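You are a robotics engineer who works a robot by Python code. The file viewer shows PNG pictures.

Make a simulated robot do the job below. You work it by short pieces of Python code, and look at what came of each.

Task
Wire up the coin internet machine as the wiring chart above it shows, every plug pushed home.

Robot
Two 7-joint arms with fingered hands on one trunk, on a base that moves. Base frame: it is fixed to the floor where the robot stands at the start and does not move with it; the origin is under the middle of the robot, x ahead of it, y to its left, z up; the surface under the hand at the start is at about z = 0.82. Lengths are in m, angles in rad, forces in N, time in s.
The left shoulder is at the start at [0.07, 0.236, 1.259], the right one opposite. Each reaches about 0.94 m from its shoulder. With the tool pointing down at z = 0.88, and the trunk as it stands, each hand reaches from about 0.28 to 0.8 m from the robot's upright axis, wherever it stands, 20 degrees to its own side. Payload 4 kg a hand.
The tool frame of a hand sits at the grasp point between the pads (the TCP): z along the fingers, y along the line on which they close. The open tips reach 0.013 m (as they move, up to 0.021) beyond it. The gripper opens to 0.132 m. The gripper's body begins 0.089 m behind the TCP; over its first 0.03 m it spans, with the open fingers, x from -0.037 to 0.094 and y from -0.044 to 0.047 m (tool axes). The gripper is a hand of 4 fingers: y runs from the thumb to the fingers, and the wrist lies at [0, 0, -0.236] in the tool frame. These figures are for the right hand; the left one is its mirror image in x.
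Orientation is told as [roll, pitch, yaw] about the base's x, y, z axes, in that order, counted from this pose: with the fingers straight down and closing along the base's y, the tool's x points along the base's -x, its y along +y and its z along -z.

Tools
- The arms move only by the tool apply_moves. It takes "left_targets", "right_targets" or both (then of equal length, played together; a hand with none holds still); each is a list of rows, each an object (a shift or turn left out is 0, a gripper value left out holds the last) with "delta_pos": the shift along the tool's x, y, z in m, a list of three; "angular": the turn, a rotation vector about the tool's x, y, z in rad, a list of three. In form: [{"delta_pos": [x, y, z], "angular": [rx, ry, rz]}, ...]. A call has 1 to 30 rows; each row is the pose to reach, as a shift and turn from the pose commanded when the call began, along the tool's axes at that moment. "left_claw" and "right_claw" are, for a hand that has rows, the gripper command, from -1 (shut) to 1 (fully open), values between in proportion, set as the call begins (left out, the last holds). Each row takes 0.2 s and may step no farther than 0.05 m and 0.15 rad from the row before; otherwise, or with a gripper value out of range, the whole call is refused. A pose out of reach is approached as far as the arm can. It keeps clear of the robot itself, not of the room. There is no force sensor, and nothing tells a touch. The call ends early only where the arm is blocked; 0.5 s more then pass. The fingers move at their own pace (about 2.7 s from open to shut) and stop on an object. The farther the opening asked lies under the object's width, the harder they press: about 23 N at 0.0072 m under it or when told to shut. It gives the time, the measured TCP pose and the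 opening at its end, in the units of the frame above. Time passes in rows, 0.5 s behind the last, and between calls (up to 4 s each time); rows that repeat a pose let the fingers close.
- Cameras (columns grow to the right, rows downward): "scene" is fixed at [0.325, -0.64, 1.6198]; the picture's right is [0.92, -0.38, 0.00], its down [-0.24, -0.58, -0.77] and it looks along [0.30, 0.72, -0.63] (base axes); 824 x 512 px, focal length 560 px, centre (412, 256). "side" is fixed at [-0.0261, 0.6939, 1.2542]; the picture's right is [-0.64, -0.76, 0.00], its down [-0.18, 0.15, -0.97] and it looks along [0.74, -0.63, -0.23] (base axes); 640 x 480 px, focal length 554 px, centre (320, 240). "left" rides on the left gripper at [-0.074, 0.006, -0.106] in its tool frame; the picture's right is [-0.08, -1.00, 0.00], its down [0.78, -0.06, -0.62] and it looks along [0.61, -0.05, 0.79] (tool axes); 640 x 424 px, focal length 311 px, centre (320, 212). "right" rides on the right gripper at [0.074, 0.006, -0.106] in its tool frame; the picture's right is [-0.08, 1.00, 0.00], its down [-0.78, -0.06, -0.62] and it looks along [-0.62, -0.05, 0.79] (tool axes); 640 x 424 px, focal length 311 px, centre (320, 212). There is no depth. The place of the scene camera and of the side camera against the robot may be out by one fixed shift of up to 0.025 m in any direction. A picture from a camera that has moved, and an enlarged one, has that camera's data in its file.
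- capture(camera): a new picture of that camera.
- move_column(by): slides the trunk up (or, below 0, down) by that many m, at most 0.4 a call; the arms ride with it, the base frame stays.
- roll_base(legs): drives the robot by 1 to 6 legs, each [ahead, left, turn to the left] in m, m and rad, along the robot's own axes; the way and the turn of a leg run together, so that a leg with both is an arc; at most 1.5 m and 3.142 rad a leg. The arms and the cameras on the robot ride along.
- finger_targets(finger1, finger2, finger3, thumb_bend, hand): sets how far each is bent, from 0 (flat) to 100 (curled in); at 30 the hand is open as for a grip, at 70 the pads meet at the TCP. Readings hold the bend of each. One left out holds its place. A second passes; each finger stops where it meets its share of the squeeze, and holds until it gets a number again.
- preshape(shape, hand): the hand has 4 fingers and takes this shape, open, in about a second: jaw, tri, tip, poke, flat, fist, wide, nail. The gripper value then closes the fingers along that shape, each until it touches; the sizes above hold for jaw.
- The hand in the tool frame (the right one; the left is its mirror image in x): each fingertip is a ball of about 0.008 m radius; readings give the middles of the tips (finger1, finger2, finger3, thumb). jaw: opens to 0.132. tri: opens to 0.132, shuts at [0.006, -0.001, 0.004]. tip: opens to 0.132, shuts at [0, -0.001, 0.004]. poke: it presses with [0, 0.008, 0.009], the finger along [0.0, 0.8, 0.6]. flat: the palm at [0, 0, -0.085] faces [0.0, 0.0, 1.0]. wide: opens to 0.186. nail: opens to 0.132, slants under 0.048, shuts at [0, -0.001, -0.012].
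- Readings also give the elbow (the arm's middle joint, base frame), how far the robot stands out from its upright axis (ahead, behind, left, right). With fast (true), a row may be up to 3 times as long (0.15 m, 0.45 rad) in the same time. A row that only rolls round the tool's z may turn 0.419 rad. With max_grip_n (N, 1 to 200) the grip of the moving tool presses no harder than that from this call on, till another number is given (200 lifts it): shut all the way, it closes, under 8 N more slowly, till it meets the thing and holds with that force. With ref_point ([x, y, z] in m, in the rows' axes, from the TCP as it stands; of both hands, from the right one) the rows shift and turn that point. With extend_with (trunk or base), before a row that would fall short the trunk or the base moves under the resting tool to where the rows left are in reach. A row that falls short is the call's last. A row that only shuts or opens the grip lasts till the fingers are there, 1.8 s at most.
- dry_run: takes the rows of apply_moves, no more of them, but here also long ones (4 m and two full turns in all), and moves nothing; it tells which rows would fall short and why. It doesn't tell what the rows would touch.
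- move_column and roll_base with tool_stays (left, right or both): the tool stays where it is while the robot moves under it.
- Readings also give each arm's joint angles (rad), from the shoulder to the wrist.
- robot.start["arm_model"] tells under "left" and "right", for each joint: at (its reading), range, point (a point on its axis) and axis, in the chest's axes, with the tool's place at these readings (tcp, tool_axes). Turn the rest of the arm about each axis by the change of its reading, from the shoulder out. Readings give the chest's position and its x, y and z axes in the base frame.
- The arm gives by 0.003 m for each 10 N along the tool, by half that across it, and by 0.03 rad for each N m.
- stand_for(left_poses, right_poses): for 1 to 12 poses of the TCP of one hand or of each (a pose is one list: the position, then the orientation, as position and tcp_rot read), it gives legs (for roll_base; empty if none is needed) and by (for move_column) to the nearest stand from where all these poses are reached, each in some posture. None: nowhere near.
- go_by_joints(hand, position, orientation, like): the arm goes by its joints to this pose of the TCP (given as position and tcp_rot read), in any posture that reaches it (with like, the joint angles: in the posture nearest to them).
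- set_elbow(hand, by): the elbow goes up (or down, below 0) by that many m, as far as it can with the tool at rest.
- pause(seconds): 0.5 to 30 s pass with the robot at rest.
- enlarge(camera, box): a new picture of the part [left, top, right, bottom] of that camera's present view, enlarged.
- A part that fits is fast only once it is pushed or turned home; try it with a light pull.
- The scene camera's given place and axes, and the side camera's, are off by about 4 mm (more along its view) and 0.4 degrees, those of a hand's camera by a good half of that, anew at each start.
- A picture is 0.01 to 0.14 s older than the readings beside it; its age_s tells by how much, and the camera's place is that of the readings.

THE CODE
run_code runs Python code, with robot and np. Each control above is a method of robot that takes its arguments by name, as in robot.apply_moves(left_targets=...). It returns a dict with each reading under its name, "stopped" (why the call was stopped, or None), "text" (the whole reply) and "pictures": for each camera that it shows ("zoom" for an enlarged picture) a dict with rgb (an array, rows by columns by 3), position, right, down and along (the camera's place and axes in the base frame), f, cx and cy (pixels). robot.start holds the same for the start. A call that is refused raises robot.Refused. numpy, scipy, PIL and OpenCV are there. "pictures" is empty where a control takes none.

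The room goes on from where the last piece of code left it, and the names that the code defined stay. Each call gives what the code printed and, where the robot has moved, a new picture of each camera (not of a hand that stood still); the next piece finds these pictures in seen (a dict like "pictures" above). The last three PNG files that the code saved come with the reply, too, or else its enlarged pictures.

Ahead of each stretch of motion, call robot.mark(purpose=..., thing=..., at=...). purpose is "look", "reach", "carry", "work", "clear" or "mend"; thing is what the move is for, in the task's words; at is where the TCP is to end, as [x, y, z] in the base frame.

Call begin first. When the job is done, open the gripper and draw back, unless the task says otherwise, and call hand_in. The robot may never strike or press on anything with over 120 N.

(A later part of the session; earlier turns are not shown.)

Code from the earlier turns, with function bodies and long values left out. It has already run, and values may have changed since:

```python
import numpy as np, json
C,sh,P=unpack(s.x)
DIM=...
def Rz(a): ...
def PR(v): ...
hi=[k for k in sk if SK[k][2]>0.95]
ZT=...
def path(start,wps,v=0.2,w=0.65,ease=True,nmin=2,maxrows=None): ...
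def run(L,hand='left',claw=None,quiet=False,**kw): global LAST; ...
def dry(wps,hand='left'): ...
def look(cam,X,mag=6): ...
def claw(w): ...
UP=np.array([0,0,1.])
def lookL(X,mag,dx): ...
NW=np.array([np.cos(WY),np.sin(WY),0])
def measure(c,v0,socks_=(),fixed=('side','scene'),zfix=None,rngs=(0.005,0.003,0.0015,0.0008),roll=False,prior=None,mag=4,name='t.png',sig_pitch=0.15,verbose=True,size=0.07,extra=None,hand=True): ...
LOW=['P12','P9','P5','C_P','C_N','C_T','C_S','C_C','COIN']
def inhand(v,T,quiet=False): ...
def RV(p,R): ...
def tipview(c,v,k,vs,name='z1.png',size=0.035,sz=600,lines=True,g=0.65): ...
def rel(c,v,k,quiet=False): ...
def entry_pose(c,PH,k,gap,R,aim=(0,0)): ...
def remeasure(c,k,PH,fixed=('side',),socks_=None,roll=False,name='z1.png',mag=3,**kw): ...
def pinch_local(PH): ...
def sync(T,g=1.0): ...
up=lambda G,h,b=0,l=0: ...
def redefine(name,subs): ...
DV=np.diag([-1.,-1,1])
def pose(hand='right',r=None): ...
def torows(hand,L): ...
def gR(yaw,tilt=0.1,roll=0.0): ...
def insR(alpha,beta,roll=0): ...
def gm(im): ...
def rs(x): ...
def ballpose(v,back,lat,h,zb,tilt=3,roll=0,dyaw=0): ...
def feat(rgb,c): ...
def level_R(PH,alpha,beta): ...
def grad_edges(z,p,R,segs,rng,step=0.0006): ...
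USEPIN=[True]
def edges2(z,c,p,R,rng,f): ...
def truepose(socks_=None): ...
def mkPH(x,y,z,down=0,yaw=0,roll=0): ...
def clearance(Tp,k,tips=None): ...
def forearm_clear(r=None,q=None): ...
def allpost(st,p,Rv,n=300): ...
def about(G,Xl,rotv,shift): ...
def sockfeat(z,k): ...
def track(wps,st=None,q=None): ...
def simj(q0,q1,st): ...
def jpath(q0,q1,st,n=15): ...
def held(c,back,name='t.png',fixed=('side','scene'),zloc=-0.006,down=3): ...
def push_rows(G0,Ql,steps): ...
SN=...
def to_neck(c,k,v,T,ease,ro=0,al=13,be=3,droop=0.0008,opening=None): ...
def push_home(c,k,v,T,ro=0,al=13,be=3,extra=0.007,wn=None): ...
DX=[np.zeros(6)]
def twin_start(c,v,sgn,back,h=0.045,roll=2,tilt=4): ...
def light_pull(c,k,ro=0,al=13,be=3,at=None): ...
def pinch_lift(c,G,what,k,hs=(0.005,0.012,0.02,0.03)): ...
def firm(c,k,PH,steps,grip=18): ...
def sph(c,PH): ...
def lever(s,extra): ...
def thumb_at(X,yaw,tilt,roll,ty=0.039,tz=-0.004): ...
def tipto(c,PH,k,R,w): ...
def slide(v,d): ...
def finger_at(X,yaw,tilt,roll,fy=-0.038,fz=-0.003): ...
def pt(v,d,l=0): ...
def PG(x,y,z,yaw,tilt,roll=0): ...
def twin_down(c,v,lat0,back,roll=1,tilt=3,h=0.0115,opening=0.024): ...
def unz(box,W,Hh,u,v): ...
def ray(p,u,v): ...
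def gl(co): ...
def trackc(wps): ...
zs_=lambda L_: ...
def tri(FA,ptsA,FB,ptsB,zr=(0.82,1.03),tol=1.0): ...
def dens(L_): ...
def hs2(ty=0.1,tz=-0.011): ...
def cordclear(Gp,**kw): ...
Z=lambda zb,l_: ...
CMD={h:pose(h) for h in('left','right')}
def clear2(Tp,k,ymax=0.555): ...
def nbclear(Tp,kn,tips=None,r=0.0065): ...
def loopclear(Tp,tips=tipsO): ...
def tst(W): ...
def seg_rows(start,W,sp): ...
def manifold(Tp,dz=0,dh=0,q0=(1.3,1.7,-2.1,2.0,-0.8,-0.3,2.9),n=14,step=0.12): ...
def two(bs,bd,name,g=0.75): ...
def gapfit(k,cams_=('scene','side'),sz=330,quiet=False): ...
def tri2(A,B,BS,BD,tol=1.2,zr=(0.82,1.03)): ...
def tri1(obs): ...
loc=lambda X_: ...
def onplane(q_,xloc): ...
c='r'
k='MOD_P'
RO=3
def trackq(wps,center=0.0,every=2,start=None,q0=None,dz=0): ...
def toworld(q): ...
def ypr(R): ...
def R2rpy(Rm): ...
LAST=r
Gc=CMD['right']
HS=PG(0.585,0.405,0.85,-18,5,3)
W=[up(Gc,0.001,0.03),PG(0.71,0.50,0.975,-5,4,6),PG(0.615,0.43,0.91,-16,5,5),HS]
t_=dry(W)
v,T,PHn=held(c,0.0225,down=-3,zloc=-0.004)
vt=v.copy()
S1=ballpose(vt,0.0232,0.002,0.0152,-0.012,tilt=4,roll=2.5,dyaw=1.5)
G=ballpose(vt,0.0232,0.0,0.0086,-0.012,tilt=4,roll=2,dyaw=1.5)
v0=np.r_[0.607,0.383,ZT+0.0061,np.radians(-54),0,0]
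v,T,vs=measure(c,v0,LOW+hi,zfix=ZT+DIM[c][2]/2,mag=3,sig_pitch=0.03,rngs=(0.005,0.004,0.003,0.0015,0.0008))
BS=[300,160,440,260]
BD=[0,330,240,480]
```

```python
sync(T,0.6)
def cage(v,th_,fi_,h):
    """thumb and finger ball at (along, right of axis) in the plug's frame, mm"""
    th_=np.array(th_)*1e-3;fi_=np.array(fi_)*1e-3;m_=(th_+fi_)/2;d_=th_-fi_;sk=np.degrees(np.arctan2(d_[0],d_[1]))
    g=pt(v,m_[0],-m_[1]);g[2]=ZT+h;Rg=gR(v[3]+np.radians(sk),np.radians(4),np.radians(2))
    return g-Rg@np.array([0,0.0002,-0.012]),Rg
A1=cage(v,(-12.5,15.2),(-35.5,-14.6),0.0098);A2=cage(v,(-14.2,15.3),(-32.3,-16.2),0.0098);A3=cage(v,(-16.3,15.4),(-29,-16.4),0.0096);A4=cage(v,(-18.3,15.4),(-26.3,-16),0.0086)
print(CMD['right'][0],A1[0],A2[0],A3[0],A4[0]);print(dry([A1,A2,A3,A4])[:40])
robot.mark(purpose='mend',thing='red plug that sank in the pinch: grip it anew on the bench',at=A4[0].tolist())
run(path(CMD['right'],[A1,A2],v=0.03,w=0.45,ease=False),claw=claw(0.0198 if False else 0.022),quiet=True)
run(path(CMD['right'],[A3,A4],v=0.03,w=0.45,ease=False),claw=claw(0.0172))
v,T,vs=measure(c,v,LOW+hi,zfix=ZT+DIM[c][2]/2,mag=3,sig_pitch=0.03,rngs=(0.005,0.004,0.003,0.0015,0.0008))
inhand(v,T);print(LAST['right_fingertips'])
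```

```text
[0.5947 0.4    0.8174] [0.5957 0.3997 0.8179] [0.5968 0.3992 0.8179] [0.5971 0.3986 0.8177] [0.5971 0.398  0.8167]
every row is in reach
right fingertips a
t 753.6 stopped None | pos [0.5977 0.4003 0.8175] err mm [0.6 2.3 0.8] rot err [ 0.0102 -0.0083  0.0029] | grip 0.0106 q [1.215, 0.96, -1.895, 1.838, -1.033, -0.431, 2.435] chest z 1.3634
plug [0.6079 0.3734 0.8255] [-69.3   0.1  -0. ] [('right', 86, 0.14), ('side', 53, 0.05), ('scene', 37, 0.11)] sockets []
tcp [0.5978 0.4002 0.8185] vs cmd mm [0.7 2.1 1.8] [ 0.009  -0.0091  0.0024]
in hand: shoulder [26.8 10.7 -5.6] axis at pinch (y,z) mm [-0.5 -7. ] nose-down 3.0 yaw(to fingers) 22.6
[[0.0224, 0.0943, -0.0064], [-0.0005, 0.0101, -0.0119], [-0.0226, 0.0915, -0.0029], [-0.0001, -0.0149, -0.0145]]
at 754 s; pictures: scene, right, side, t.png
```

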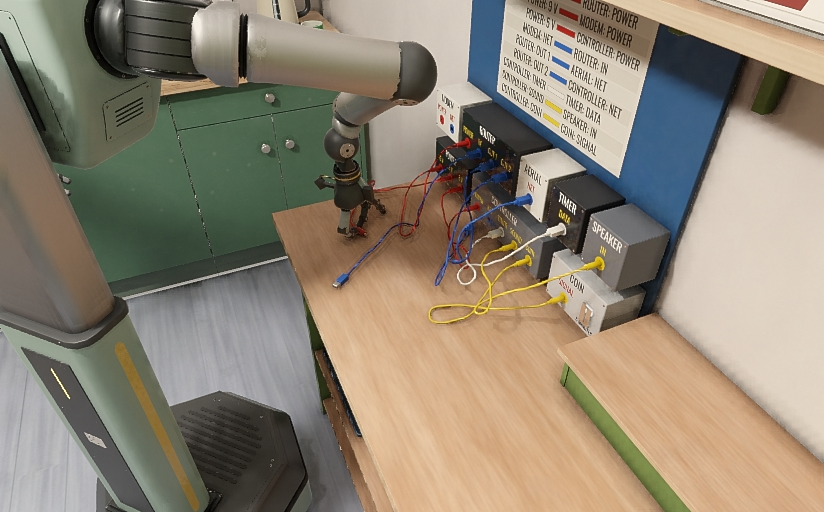

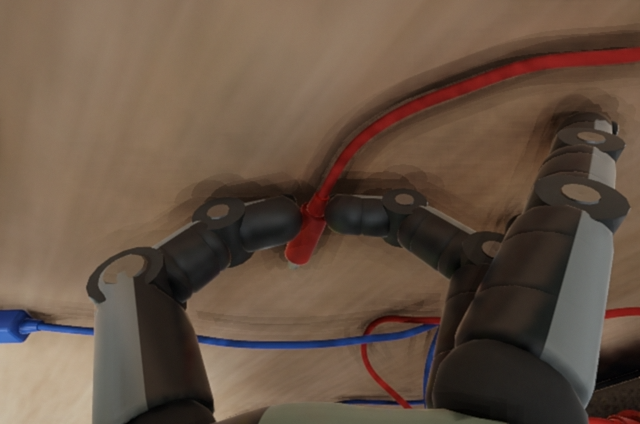

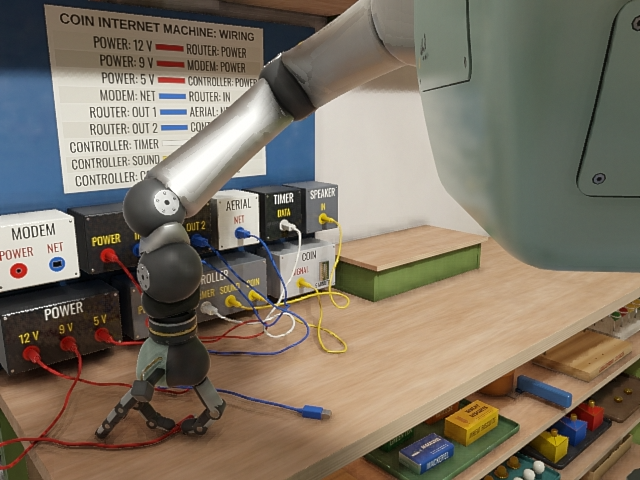

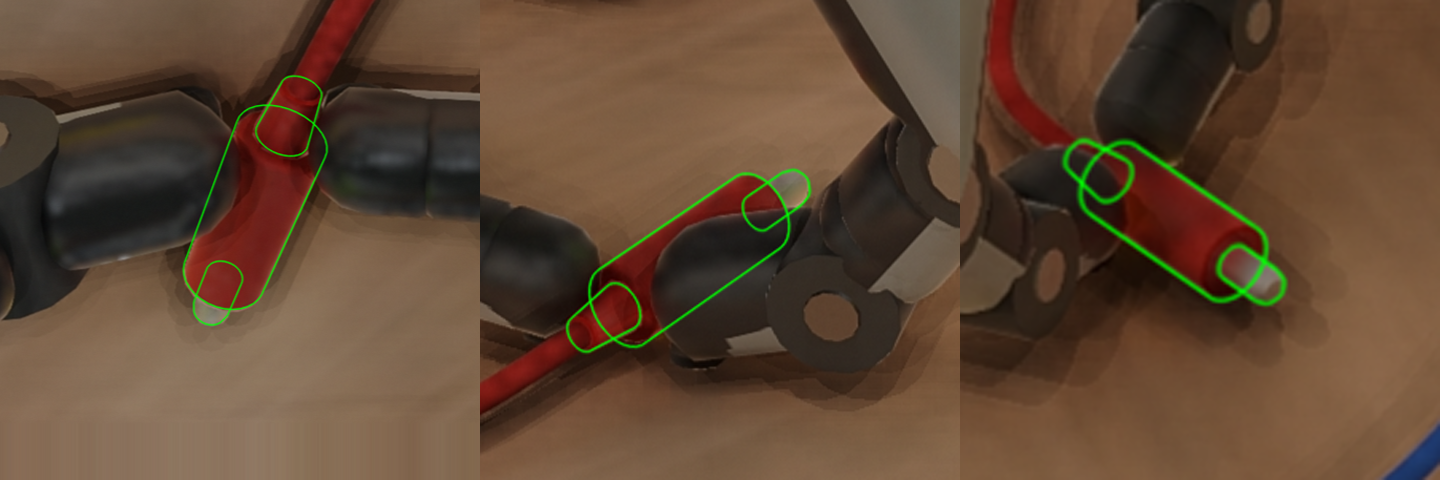

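```python
sync(T,0.6)
Gc=CMD['right']
Gm=ballpose(v,0.0255,0,0.0098,-0.012,tilt=4,roll=2,dyaw=12);G=ballpose(v,0.0228,0,0.0086,-0.012,tilt=4,roll=2,dyaw=2.5)
print(dry([Gm,G])[:40])
run([up(Gc,0.0006)]+path(Gc,[Gm,G],v=0.03,w=0.45,ease=False),claw=claw(0.024))
v,T,vs=measure(c,v,LOW+hi,zfix=ZT+DIM[c][2]/2,mag=3,sig_pitch=0.03,rngs=(0.005,0.004,0.003,0.0015,0.0008))
inhand(v,T);print(LAST['right_fingertips'])
```

```text
every row is in reach
right fingertips a
t 756.1 stopped None | pos [0.6019 0.3936 0.8182] err mm [ 0.5 -0.9  1.5] rot err [-0.0024  0.0076  0.0012] | grip 0.0256 q [1.206, 0.956, -1.866, 1.805, -1.086, -0.382, 2.773] chest z 1.3624
plug [0.5962 0.3692 0.8257] [-101.2   -0.3   -0. ] [('right', 130, 0.08), ('side', 70, 0.06), ('scene', 38, 0.08)] sockets []
tcp [0.6008 0.3941 0.8191] vs cmd mm [-0.7 -0.4  2.4] [-0.0038  0.008   0.001 ]
in hand: shoulder [21.5 13.8 -5.4] axis at pinch (y,z) mm [-0.9 -6.4] nose-down 2.7 yaw(to fingers) 34.5
[[0.0228, 0.1031, -0.0121], [-0.0001, 0.0188, -0.0109], [-0.0228, 0.1028, -0.0123], [-0.0001, -0.0234, -0.0124]]
at 756 s; pictures: scene, right, side, t.png
```

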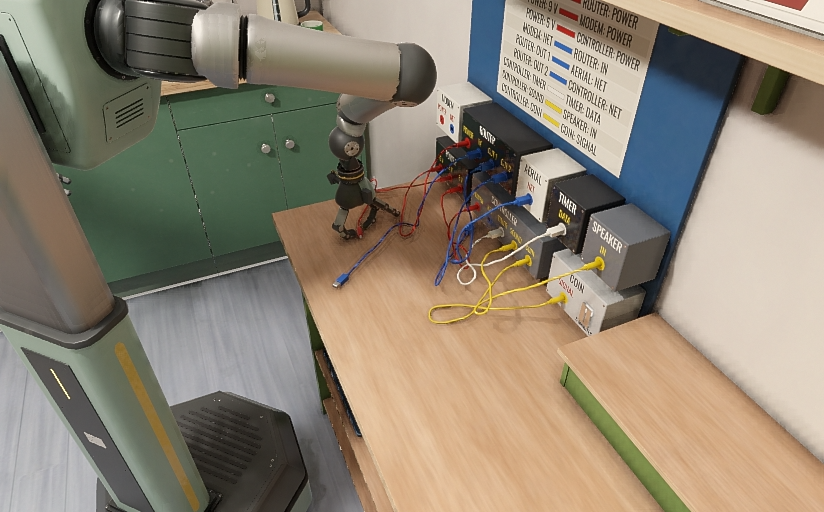

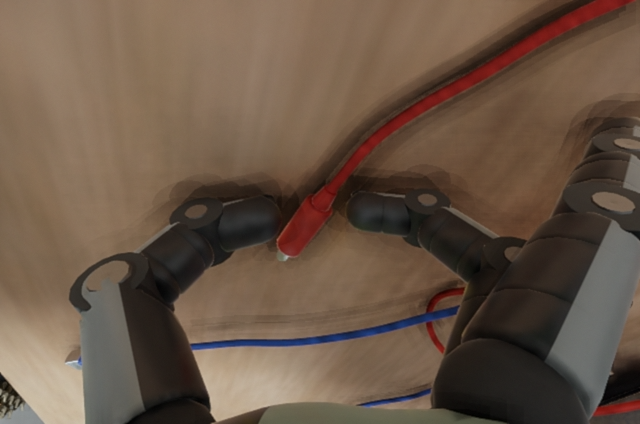

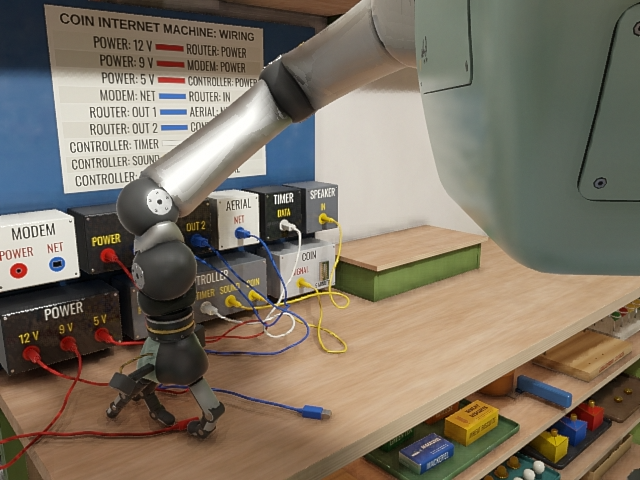

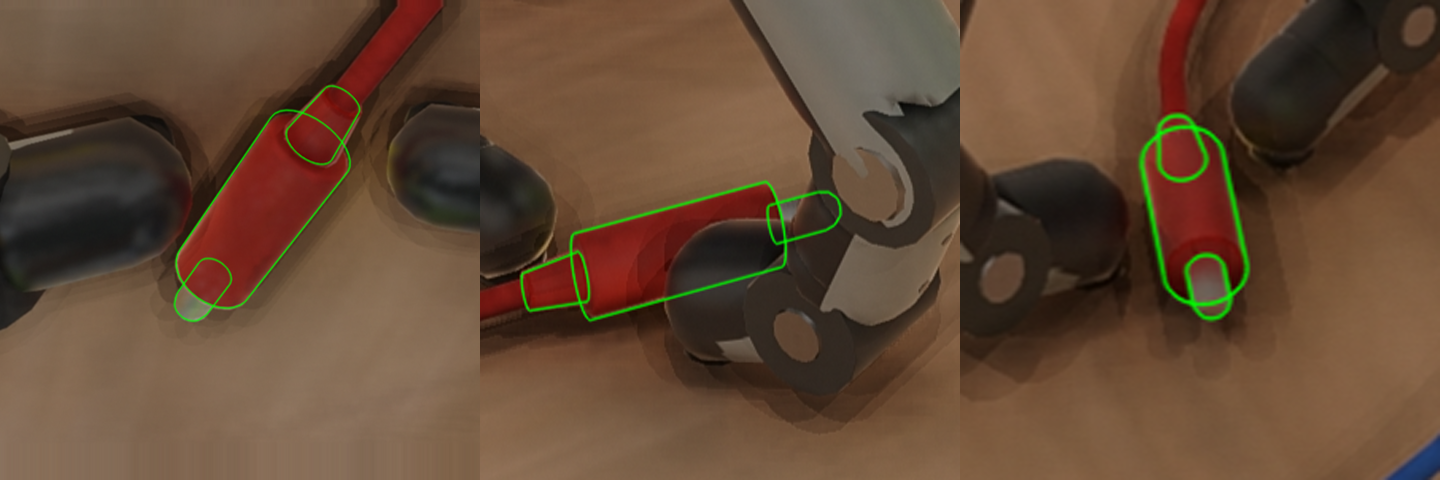

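```python
for dy,ti,ro_ in ((20,4,2),(20,0,2),(16,0,2),(16,-3,2),(12,-3,2),(16,-3,0),(12,-6,2)):
    G=ballpose(v,0.021,0,0.0086,-0.012,tilt=ti,roll=ro_,dyaw=dy)
    print(dy,ti,ro_);trackq([G],0,every=99)
for o in manifold(ballpose(v,0.021,0,0.0086,-0.012,tilt=0,roll=2,dyaw=16),0,q0=LAST['right_joint angles'],n=5,step=0.3): print(o)
```

```text
20 4 2
0 [0.601 0.394 0.817] [ 1.2   0.93 -1.86  1.78 -1.09 -0.38  2.82] 0.18 0.205
3 [0.602 0.389 0.817] [ 1.18  0.94 -1.82  1.77 -1.12 -0.38  3.  ] -0.04 0.208
20 0 2
0 [0.601 0.394 0.817] [ 1.2   0.94 -1.86  1.79 -1.08 -0.38  2.81] 0.19 0.204
3 [0.602 0.39  0.817] [ 1.17  1.   -1.83  1.81 -1.03 -0.37  2.96] 0.04 0.205
16 0 2
0 [0.601 0.394 0.817] [ 1.2   0.94 -1.86  1.79 -1.08 -0.38  2.81] 0.19 0.204
4 [0.602 0.39  0.817] [ 1.15  1.   -1.8   1.81 -1.04 -0.38  3.  ] -0.1 0.208
16 -3 2
0 [0.601 0.394 0.817] [ 1.2   0.94 -1.86  1.79 -1.07 -0.38  2.81] 0.19 0.204
4 [0.602 0.391 0.817] [ 1.15  1.04 -1.82  1.83 -0.96 -0.38  2.98] 0.02 0.205
12 -3 2
0 [0.601 0.394 0.817] [ 1.2   0.94 -1.86  1.79 -1.08 -0.38  2.8 ] 0.2 0.204
5 [0.602 0.39  0.817] [ 1.11  1.04 -1.76  1.83 -0.99 -0.39  3.  ] -0.21 0.211
16 -3 0
0 [0.601 0.394 0.817] [ 1.2   0.94 -1.86  1.79 -1.08 -0.38  2.81] 0.2 0.204
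4 [0.601 0.391 0.817] [ 1.15  1.04 -1.81  1.81 -0.97 -0.33  2.97] 0.03 0.205
12 -6 2
0 [0.601 0.394 0.817] [ 1.2   0.94 -1.86  1.79 -1.08 -0.38  2.8 ] 0.2 0.204
5 [0.602 0.391 0.817] [ 1.13  1.08 -1.8   1.86 -0.89 -0.39  3.  ] 0.0 0.206
(array([ 0.53,  0.93, -0.92,  1.75, -1.38, -0.61,  2.85]), array([0.58 , 0.109, 1.177]), 0.09)
(array([ 0.68,  0.98, -1.14,  1.77, -1.29, -0.54,  2.89]), array([0.596, 0.115, 1.202]), 0.11)
(array([ 0.84,  1.01, -1.37,  1.78, -1.2 , -0.48,  2.93]), array([0.61 , 0.123, 1.226]), 0.07)
(array([ 1.  ,  1.01, -1.59,  1.8 , -1.12, -0.43,  2.98]), array([0.622, 0.133, 1.249]), 0.02)
(array([ 1.16,  1.  , -1.82,  1.81, -1.03, -0.38,  3.03]), array([0.631, 0.147, 1.272]), -0.03)
(array([ 1.32,  0.96, -2.04,  1.82, -0.94, -0.33,  3.08]), array([0.639, 0.164, 1.295]), -0.08)
(array([ 1.47,  0.9 , -2.26,  1.83, -0.83, -0.28,  3.14]), array([0.645, 0.185, 1.319]), -0.14)
(array([ 1.59,  0.82, -2.47,  1.85, -0.71, -0.23,  3.22]), array([0.647, 0.213, 1.344]), -0.21)
(array([ 1.69,  0.71, -2.66,  1.86, -0.57, -0.18,  3.3 ]), array([0.644, 0.247, 1.369]), -0.3)
at 756 s; pictures: none, as the robot has not moved
```

```python
p_,R_=CMD['right'];CMD['right']=(p_+0.6*np.r_[(T[0]-p_)[:2],0.0008],R_)
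G=ballpose(v,0.0195,0.0008,0.0084,-0.012,tilt=1,roll=3,dyaw=23);Gm=ballpose(v,0.022,0.0005,0.0098,-0.012,tilt=2.5,roll=2.5,dyaw=28)
trackq([Gm,G],0,every=99);print(dry([Gm,G])[:40])
run(path(CMD['right'],[Gm,G],v=0.03,w=0.35,ease=False,nmin=4))
v,T,vs=measure(c,v,LOW+hi,zfix=ZT+DIM[c][2]/2,mag=3,sig_pitch=0.03,rngs=(0.004,0.003,0.0015,0.0008))
inhand(v,T);print(LAST['right_fingertips'])
p_,R_=PR(v)
for t_ in (np.array(LAST['right_fingertips'])@DV)[[1,3]]: print(np.round(R_.T@(T[0]+T[1]@t_-p_)*1e3,1))
two([330,180,450,260],[60,350,260,470],'a.png')
```

```text
0 [0.602 0.393 0.818] [ 1.2   0.94 -1.86  1.79 -1.08 -0.39  2.81] 0.19 0.204
3 [0.602 0.388 0.817] [ 1.18  0.99 -1.84  1.82 -1.04 -0.4   2.93] 0.08 0.205
every row is in reach
right fingertips a
t 757.5 stopped None | pos [0.6012 0.3908 0.8167] err mm [-1.2  2.5  0.2] rot err [-0.005   0.0116 -0.0007] | grip 0.0247 q [1.169, 1.012, -1.827, 1.827, -1.04, -0.391, 2.92] chest z 1.362
plug [0.5964 0.3693 0.8256] [-100.9    0.1    0. ] [('right', 139, 0.1), ('side', 73, 0.07), ('scene', 37, 0.15)] sockets []
tcp [0.6026 0.39   0.8193] vs cmd mm [0.2 1.7 2.7] [-0.0063  0.0106 -0.0012]
in hand: shoulder [19.2 10.1 -6.4] axis at pinch (y,z) mm [ 2.1 -6.5] nose-down 0.3 yaw(to fingers) 22.7
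[[0.0228, 0.1031, -0.0121], [-0.0001, 0.0188, -0.0109], [-0.0228, 0.1028, -0.0123], [-0.0005, -0.0214, -0.0132]]
[-28.8  19.1   5.2]
[-12.9 -17.9   5.9]
at 757 s; pictures: scene, right, side, t.png, a.png
```

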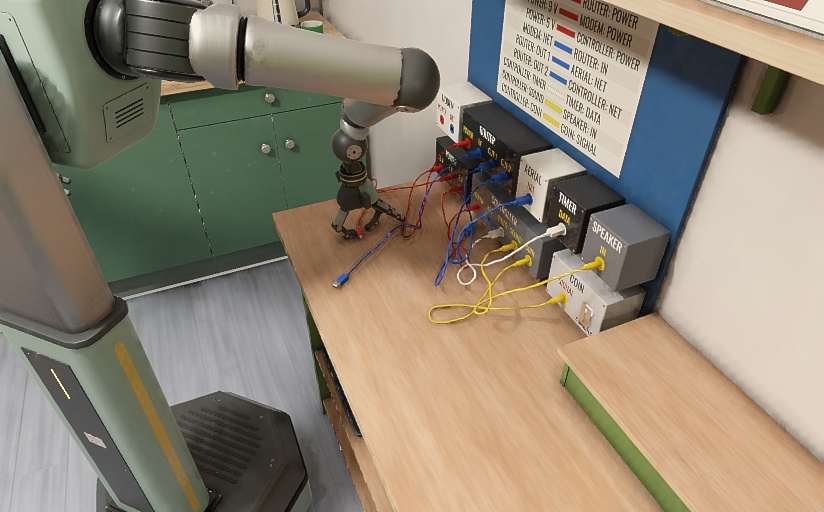

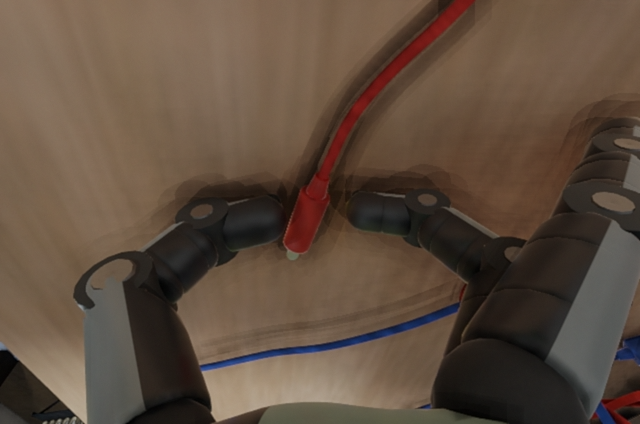

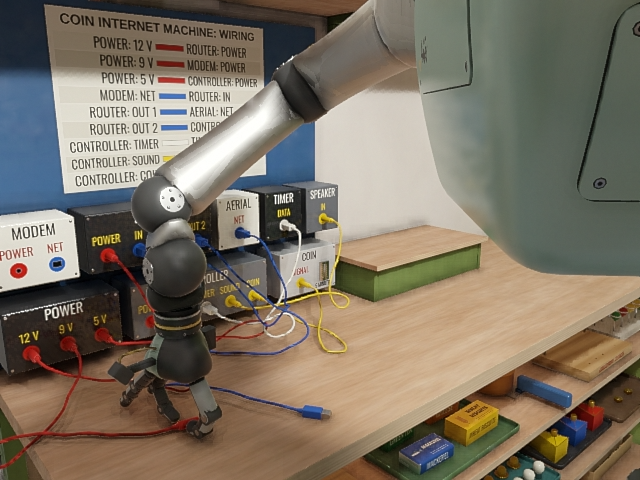

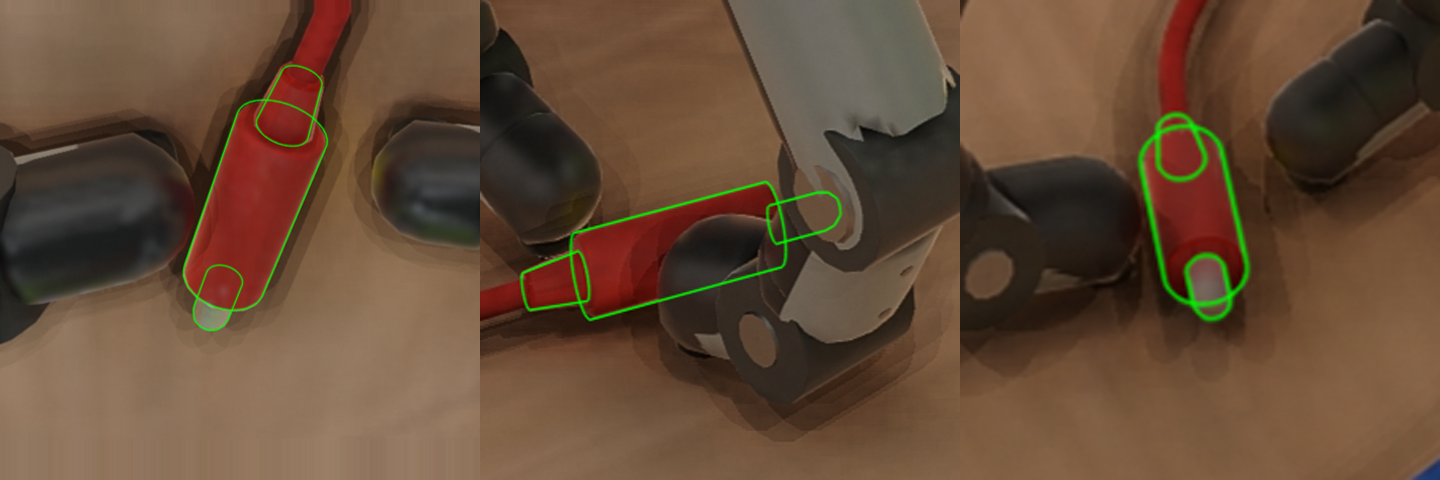

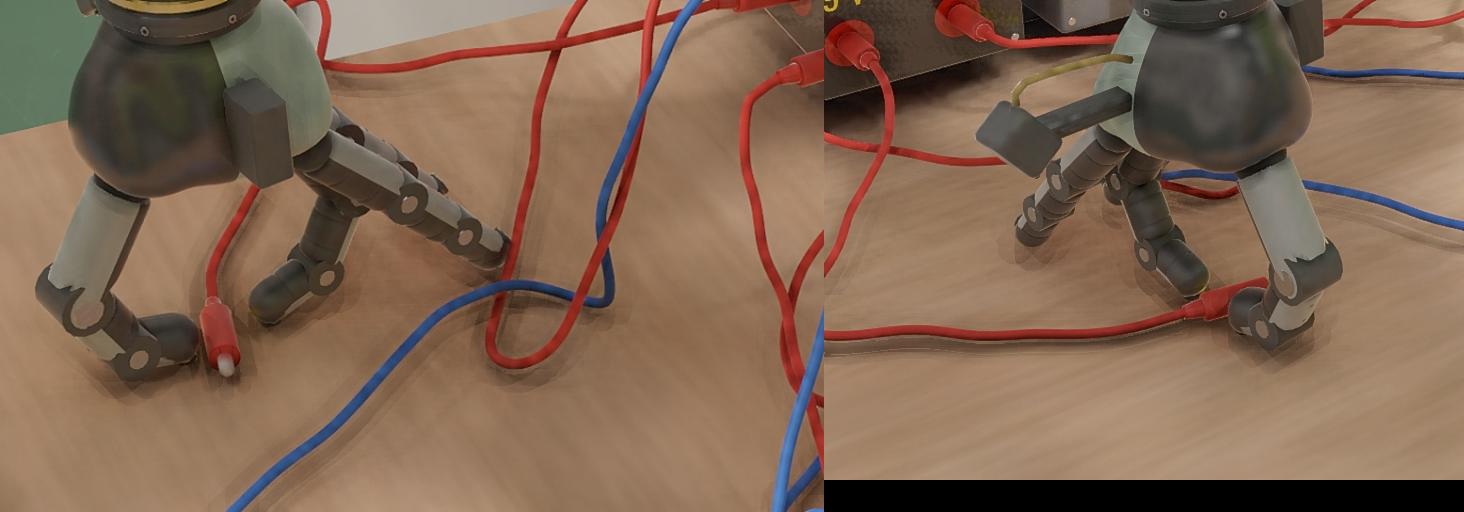

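```python
G=ballpose(v,0.0172,0.0004,0.0084,-0.012,tilt=1.5,roll=2.5,dyaw=23.5)
run([G],quiet=True)
run([G]*3,claw=-1,max_grip_n=5,quiet=True)
robot.mark(purpose='carry',thing='red plug, to %s socket'%SN[k],at=(P[k]-NW*0.045).tolist())
def lifted(G,h,dy): return (G[0]+UP*h,Rz(np.radians(dy))@G[1])
run([lifted(G,0.005,0),lifted(G,0.012,1.5),lifted(G,0.02,4),lifted(G,0.028,7)]);print(LAST['right_fingertips'],LAST['right_bend'])
v,T,PH=held(c,0.0195,down=1)
```

```text
t 760.7 stopped None | pos [0.6019 0.3863 0.8411] err mm [ 0.3  0.2 -3.4] rot err [-0.0027  0.005  -0.0009] | grip 0.008 q [1.23, 1.042, -1.848, 1.892, -1.08, -0.382, 2.824] chest z 1.3641
[[0.0227, 0.092, -0.0029], [0.0002, 0.0098, -0.0125], [-0.0226, 0.092, -0.0029], [-0.0003, -0.0152, -0.0134]] [12.0, 74.0, 11.0, 90.0]
plug [0.6033 0.3665 0.849 ] [-82.4   1.4  -0. ] [('right', 110, 0.15), ('side', 62, 0.07), ('scene', 35, 0.17)] sockets []
tcp [0.6023 0.3875 0.8426] vs cmd mm [ 0.8  1.4 -1.9] [-0.0016  0.0036 -0.0003]
in hand: shoulder [20.3  5.9 -6.1] axis at pinch (y,z) mm [ 1.6 -7. ] nose-down 2.5 yaw(to fingers) 12.0
at 761 s; pictures: scene, right, side, t.png
```

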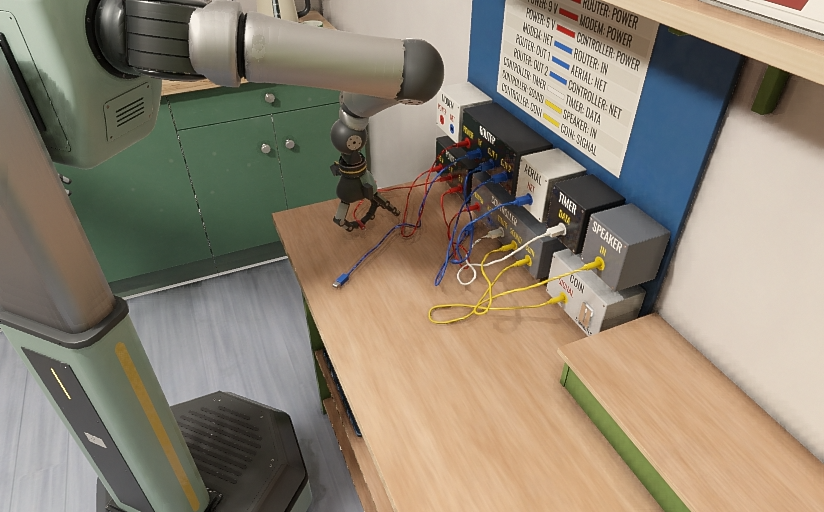

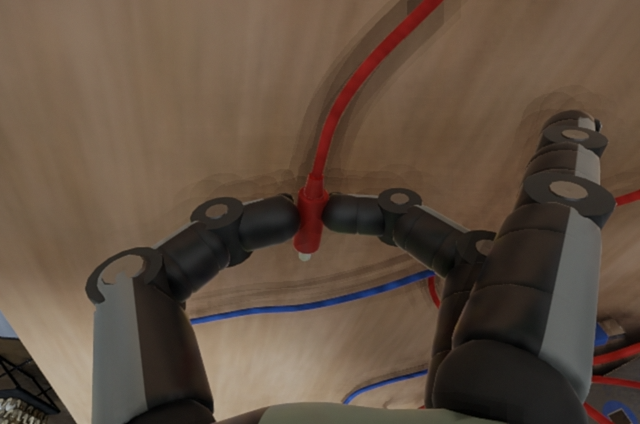

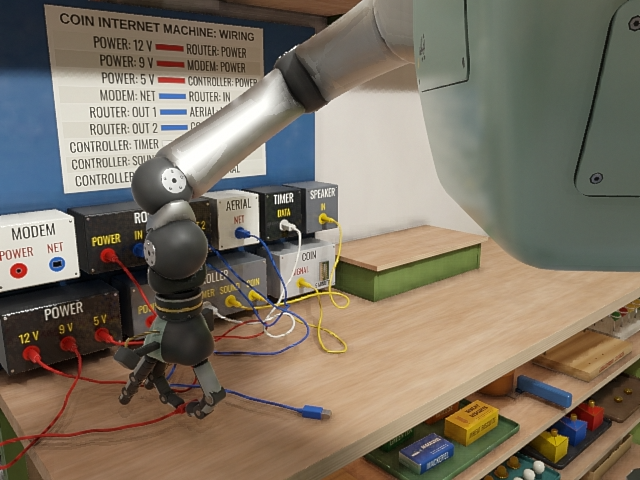

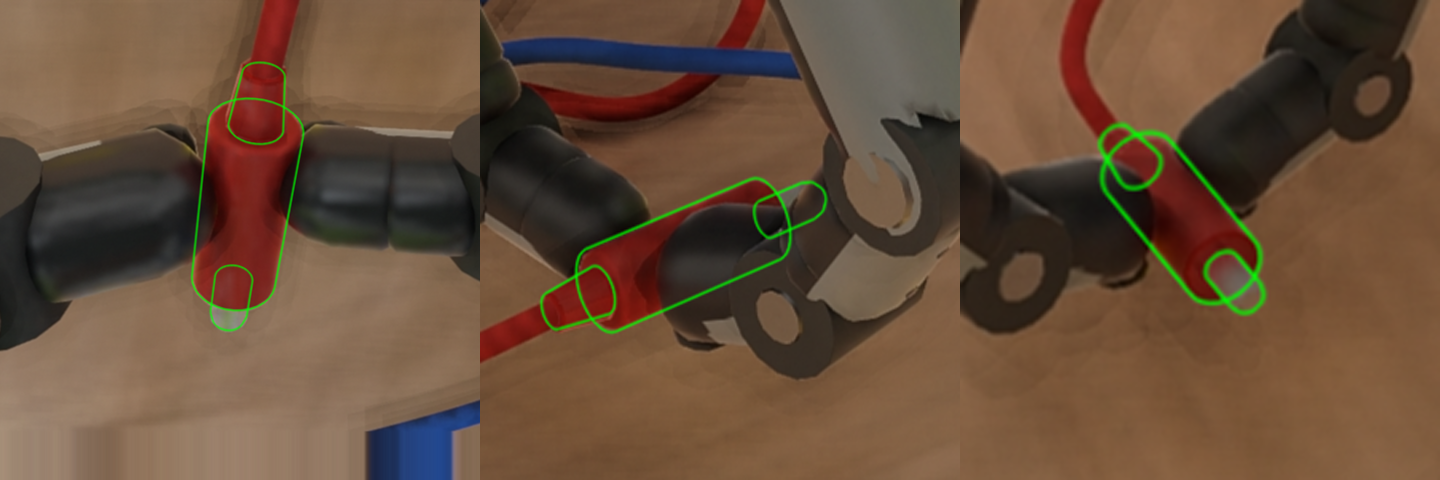

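```python
run(path(CMD['right'],[PG(0.603,0.40,0.85,-55,2,4),PG(0.61,0.415,0.862,-40,3,4)],v=0.1,w=0.5),claw=-1,max_grip_n=10);print(LAST['right_fingertips'],LAST['right_bend'])
Tn=truepose();v0=RV(Tn[0]+Tn[1]@PH[0],Tn[1]@PH[1]);v0[5]=0
v,T,vs=measure(c,v0,LOW+hi,('side','scene'),mag=3,rngs=(0.003,0.002,0.0012,0.0006));PH=inhand(v,T)
```

```text
t 762.8 stopped None | pos [0.6119 0.4144 0.8595] err mm [ 1.9 -0.6 -2.5] rot err [-0.0014  0.0106 -0.0016] | grip 0.0053 q [1.288, 1.007, -1.852, 1.89, -1.1, -0.377, 2.335] chest z 1.3641
[[0.0232, 0.0844, 0.002], [0.0003, 0.0087, -0.0111], [-0.0235, 0.087, -0.0003], [0.0001, -0.0144, -0.013]] [18.0, 74.0, 16.0, 90.0]
plug [0.6227 0.3968 0.8679] [-51.7  -2.4   0. ] [('right', 81, 0.14), ('side', 54, 0.16), ('scene', 32, 0.14)] sockets ['P9']
tcp [0.6119 0.4138 0.8593] vs cmd mm [ 1.9 -1.2 -2.7] [-0.0017  0.0115 -0.003 ]
in hand: shoulder [19.6  5.5 -8.1] axis at pinch (y,z) mm [ 1.6 -7.9] nose-down -0.6 yaw(to fingers) 11.3
at 763 s; pictures: scene, right, side, t.png
```

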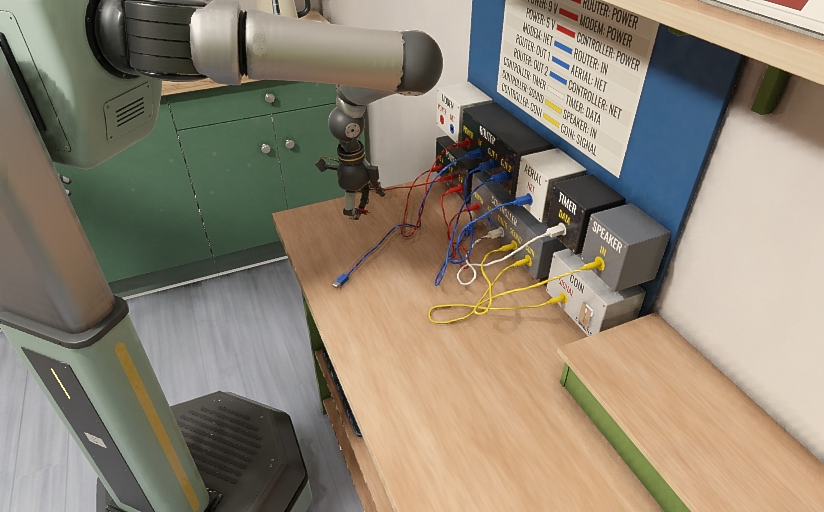

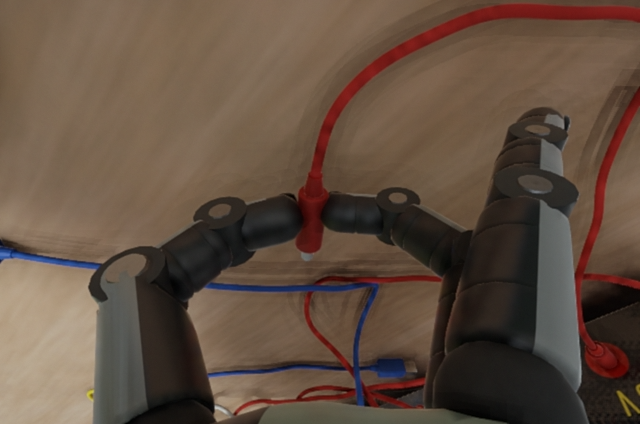

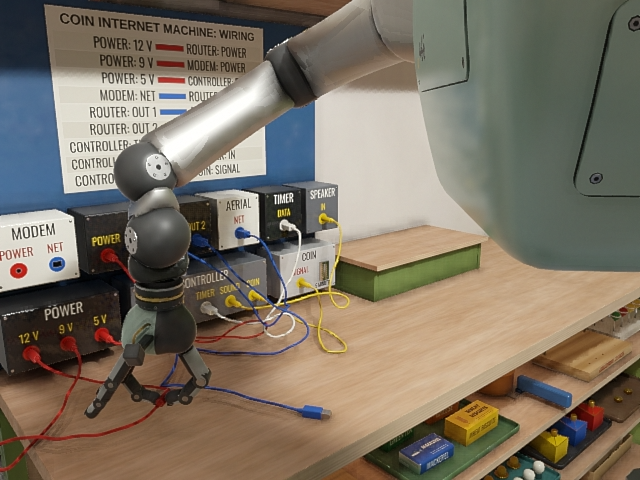

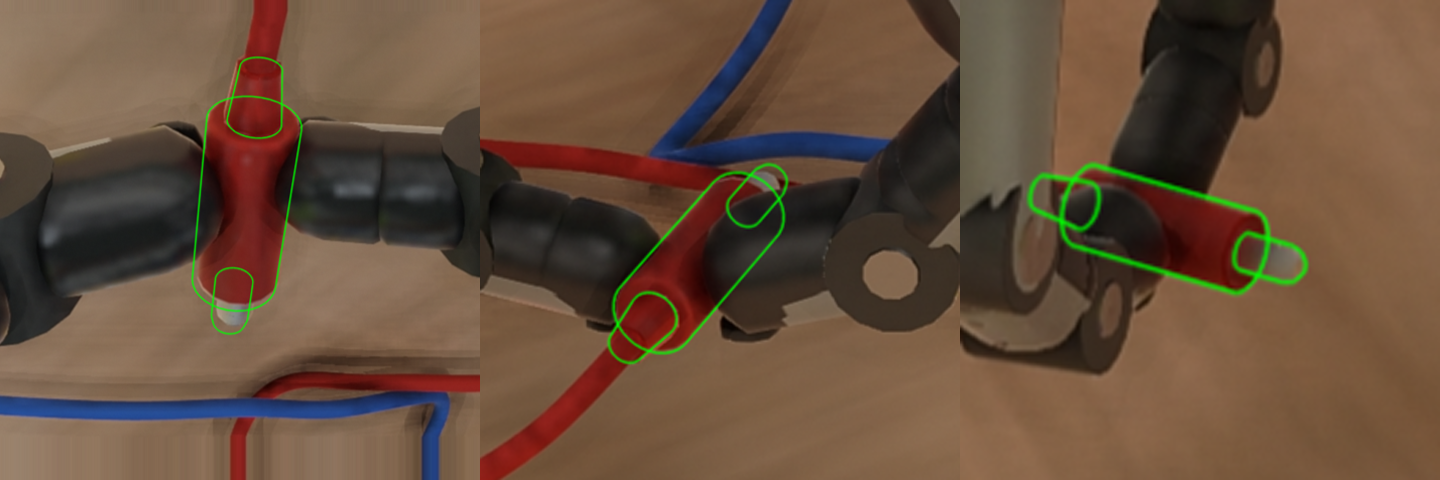

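```python
PH=(PH[0]+np.array([0,0,0.0006]),PH[1])
PRE=entry_pose(c,PH,k,0.011,insR(2,11,RO))
W=[PG(0.635,0.45,0.91,-22,3,5),PG(0.71,0.505,0.975,2,3,6),up(PRE,0,0.035),PRE]
trackq(W,0,every=3);t_=dry(W);print(t_[:100]);assert t_.startswith('every')
robot.mark(purpose='carry',thing='red plug, to %s socket'%SN[k],at=PRE[0].tolist())
run(path(CMD['right'],W,v=0.14));print(forearm_clear()[1])
USEPIN[0]=True
v,T,PH=remeasure(c,k,PH,fixed=('side',));print(LAST['right_fingertips'])
```

```text
0 [0.612 0.419 0.868] [ 1.31  0.98 -1.85  1.88 -1.12 -0.37  2.31] 0.34 0.178
3 [0.643 0.459 0.92 ] [ 1.43  0.96 -1.82  1.83 -1.18 -0.25  1.96] 0.29 0.153
6 [0.713 0.506 0.976] [ 1.56  0.87 -1.81  1.56 -1.22 -0.04  1.45] 0.24 0.128
9 [0.813 0.517 0.999] [ 1.62  0.67 -1.9   1.   -1.27  0.2   0.94] 0.19 0.11
10 [0.826 0.517 0.999] [ 1.61  0.63 -1.92  0.91 -1.27  0.23  0.89] 0.2 0.111
every row is in reach
right fingertips at the last pose, as now bent (base frame): [[0.788, 0.594, 0
t 765.7 stopped None | pos [0.8286 0.5173 0.9924] err mm [ 2.3  0.4 -6.2] rot err [-0.002   0.0076 -0.0006] | grip 0.0052 q [1.625, 0.66, -1.946, 0.935, -1.253, 0.246, 0.904] chest z 1.3633
0.10964361958972217
plug [0.8488 0.5155 1.0005] [3.4 1.1 0. ] [('right', 87, 0.14), ('side', 30, 0.12)] sockets ['P12', 'P9', 'P5', 'C_P', 'MOD_P']
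tcp [0.8294 0.5164 0.9929] vs cmd mm [ 3.1 -0.4 -5.8] [-0.0019  0.0047 -0.0034]
in hand: shoulder [19.   4.5 -7.3] axis at pinch (y,z) mm [ 1.6 -8.1] nose-down 2.4 yaw(to fingers) 8.7
tip gap 8.7  tip off (left,up) 0.84 -7.00 | axis hits wall at (left,up) 1.16 -7.17 | shoulder gap 18.7 | nose-up -1.1 left 2.1 roll 0.0
[[0.0232, 0.0844, 0.002], [0.0003, 0.0087, -0.0111], [-0.0235, 0.087, -0.0003], [0.0001, -0.0144, -0.013]]
at 766 s; pictures: scene, right, side, z1.png
```

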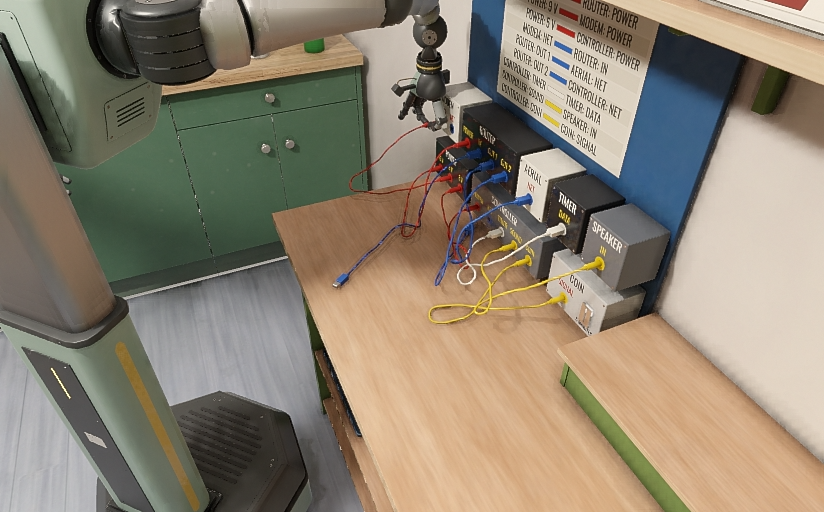

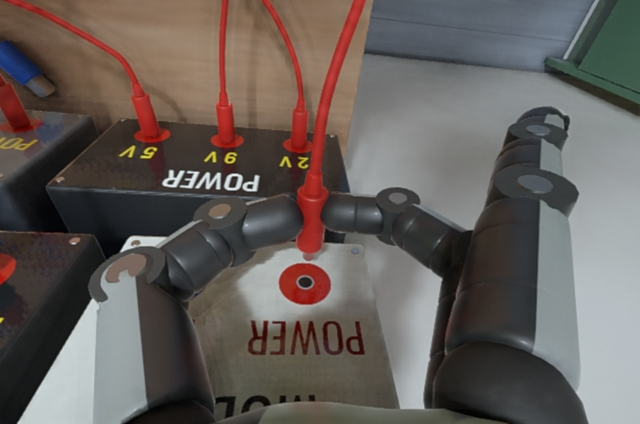

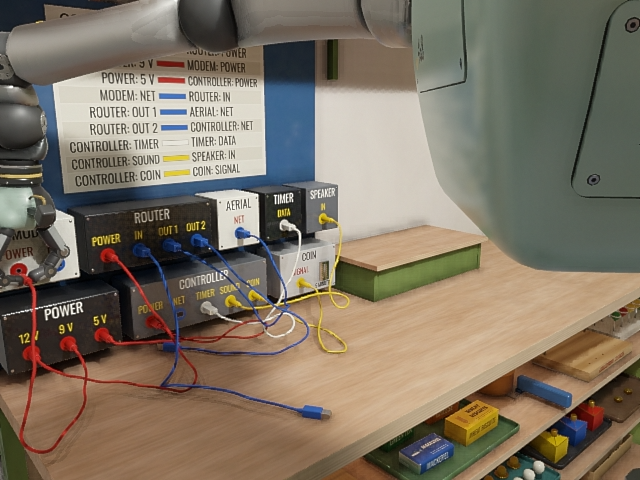

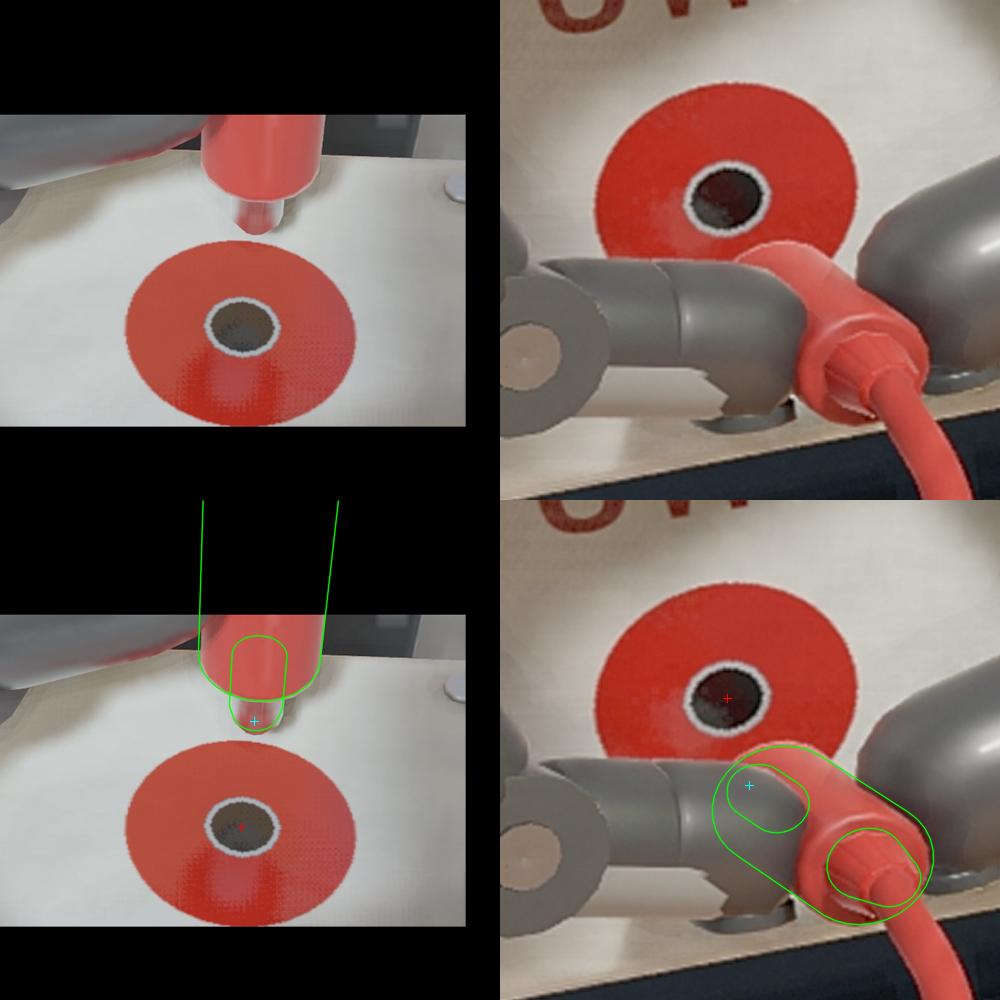

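```python
R_=insR(3.5,10,RO);sync(T,0.9)
L=[tipto(c,PH,k,R_,[-g,l_,u_]) for g,l_,u_ in ((0.0078,0.0005,-0.0045),(0.006,0.0002,-0.0015),(0.004,0,0.0001),(0.0026,0,0.0003),(0.0018,0,0.0003))]
run(L)
T=truepose();v0=RV(T[0]+T[1]@PH[0],T[1]@PH[1]);v0[5]=0;rel(c,v0,k);print('vs cmd',np.round((T[0]-CMD['right'][0])*1e3,1))
vs=[lookL(P[k]-NW*0.008,5,DX[0]),look('side',P[k]-NW*0.008,6)]
tipview(c,v0,k,vs,'z1.png',size=0.04,sz=600)
```

```text
t 767.5 stopped None | pos [0.8375 0.517  0.9988] err mm [ 0.9  0.8 -0.5] rot err [-0.0032  0.0035  0.0011] | grip 0.0052 q [1.634, 0.672, -1.941, 0.953, -1.248, 0.216, 0.923] chest z 1.3633
tip gap 1.6  tip off (left,up) -0.68 -0.42 | axis hits wall at (left,up) -0.65 -0.40 | shoulder gap 11.6 | nose-up 0.5 left 1.3 roll 0.0
vs cmd [ 0.2 -0.7 -0.6]
at 768 s; pictures: scene, right, side, z1.png
```

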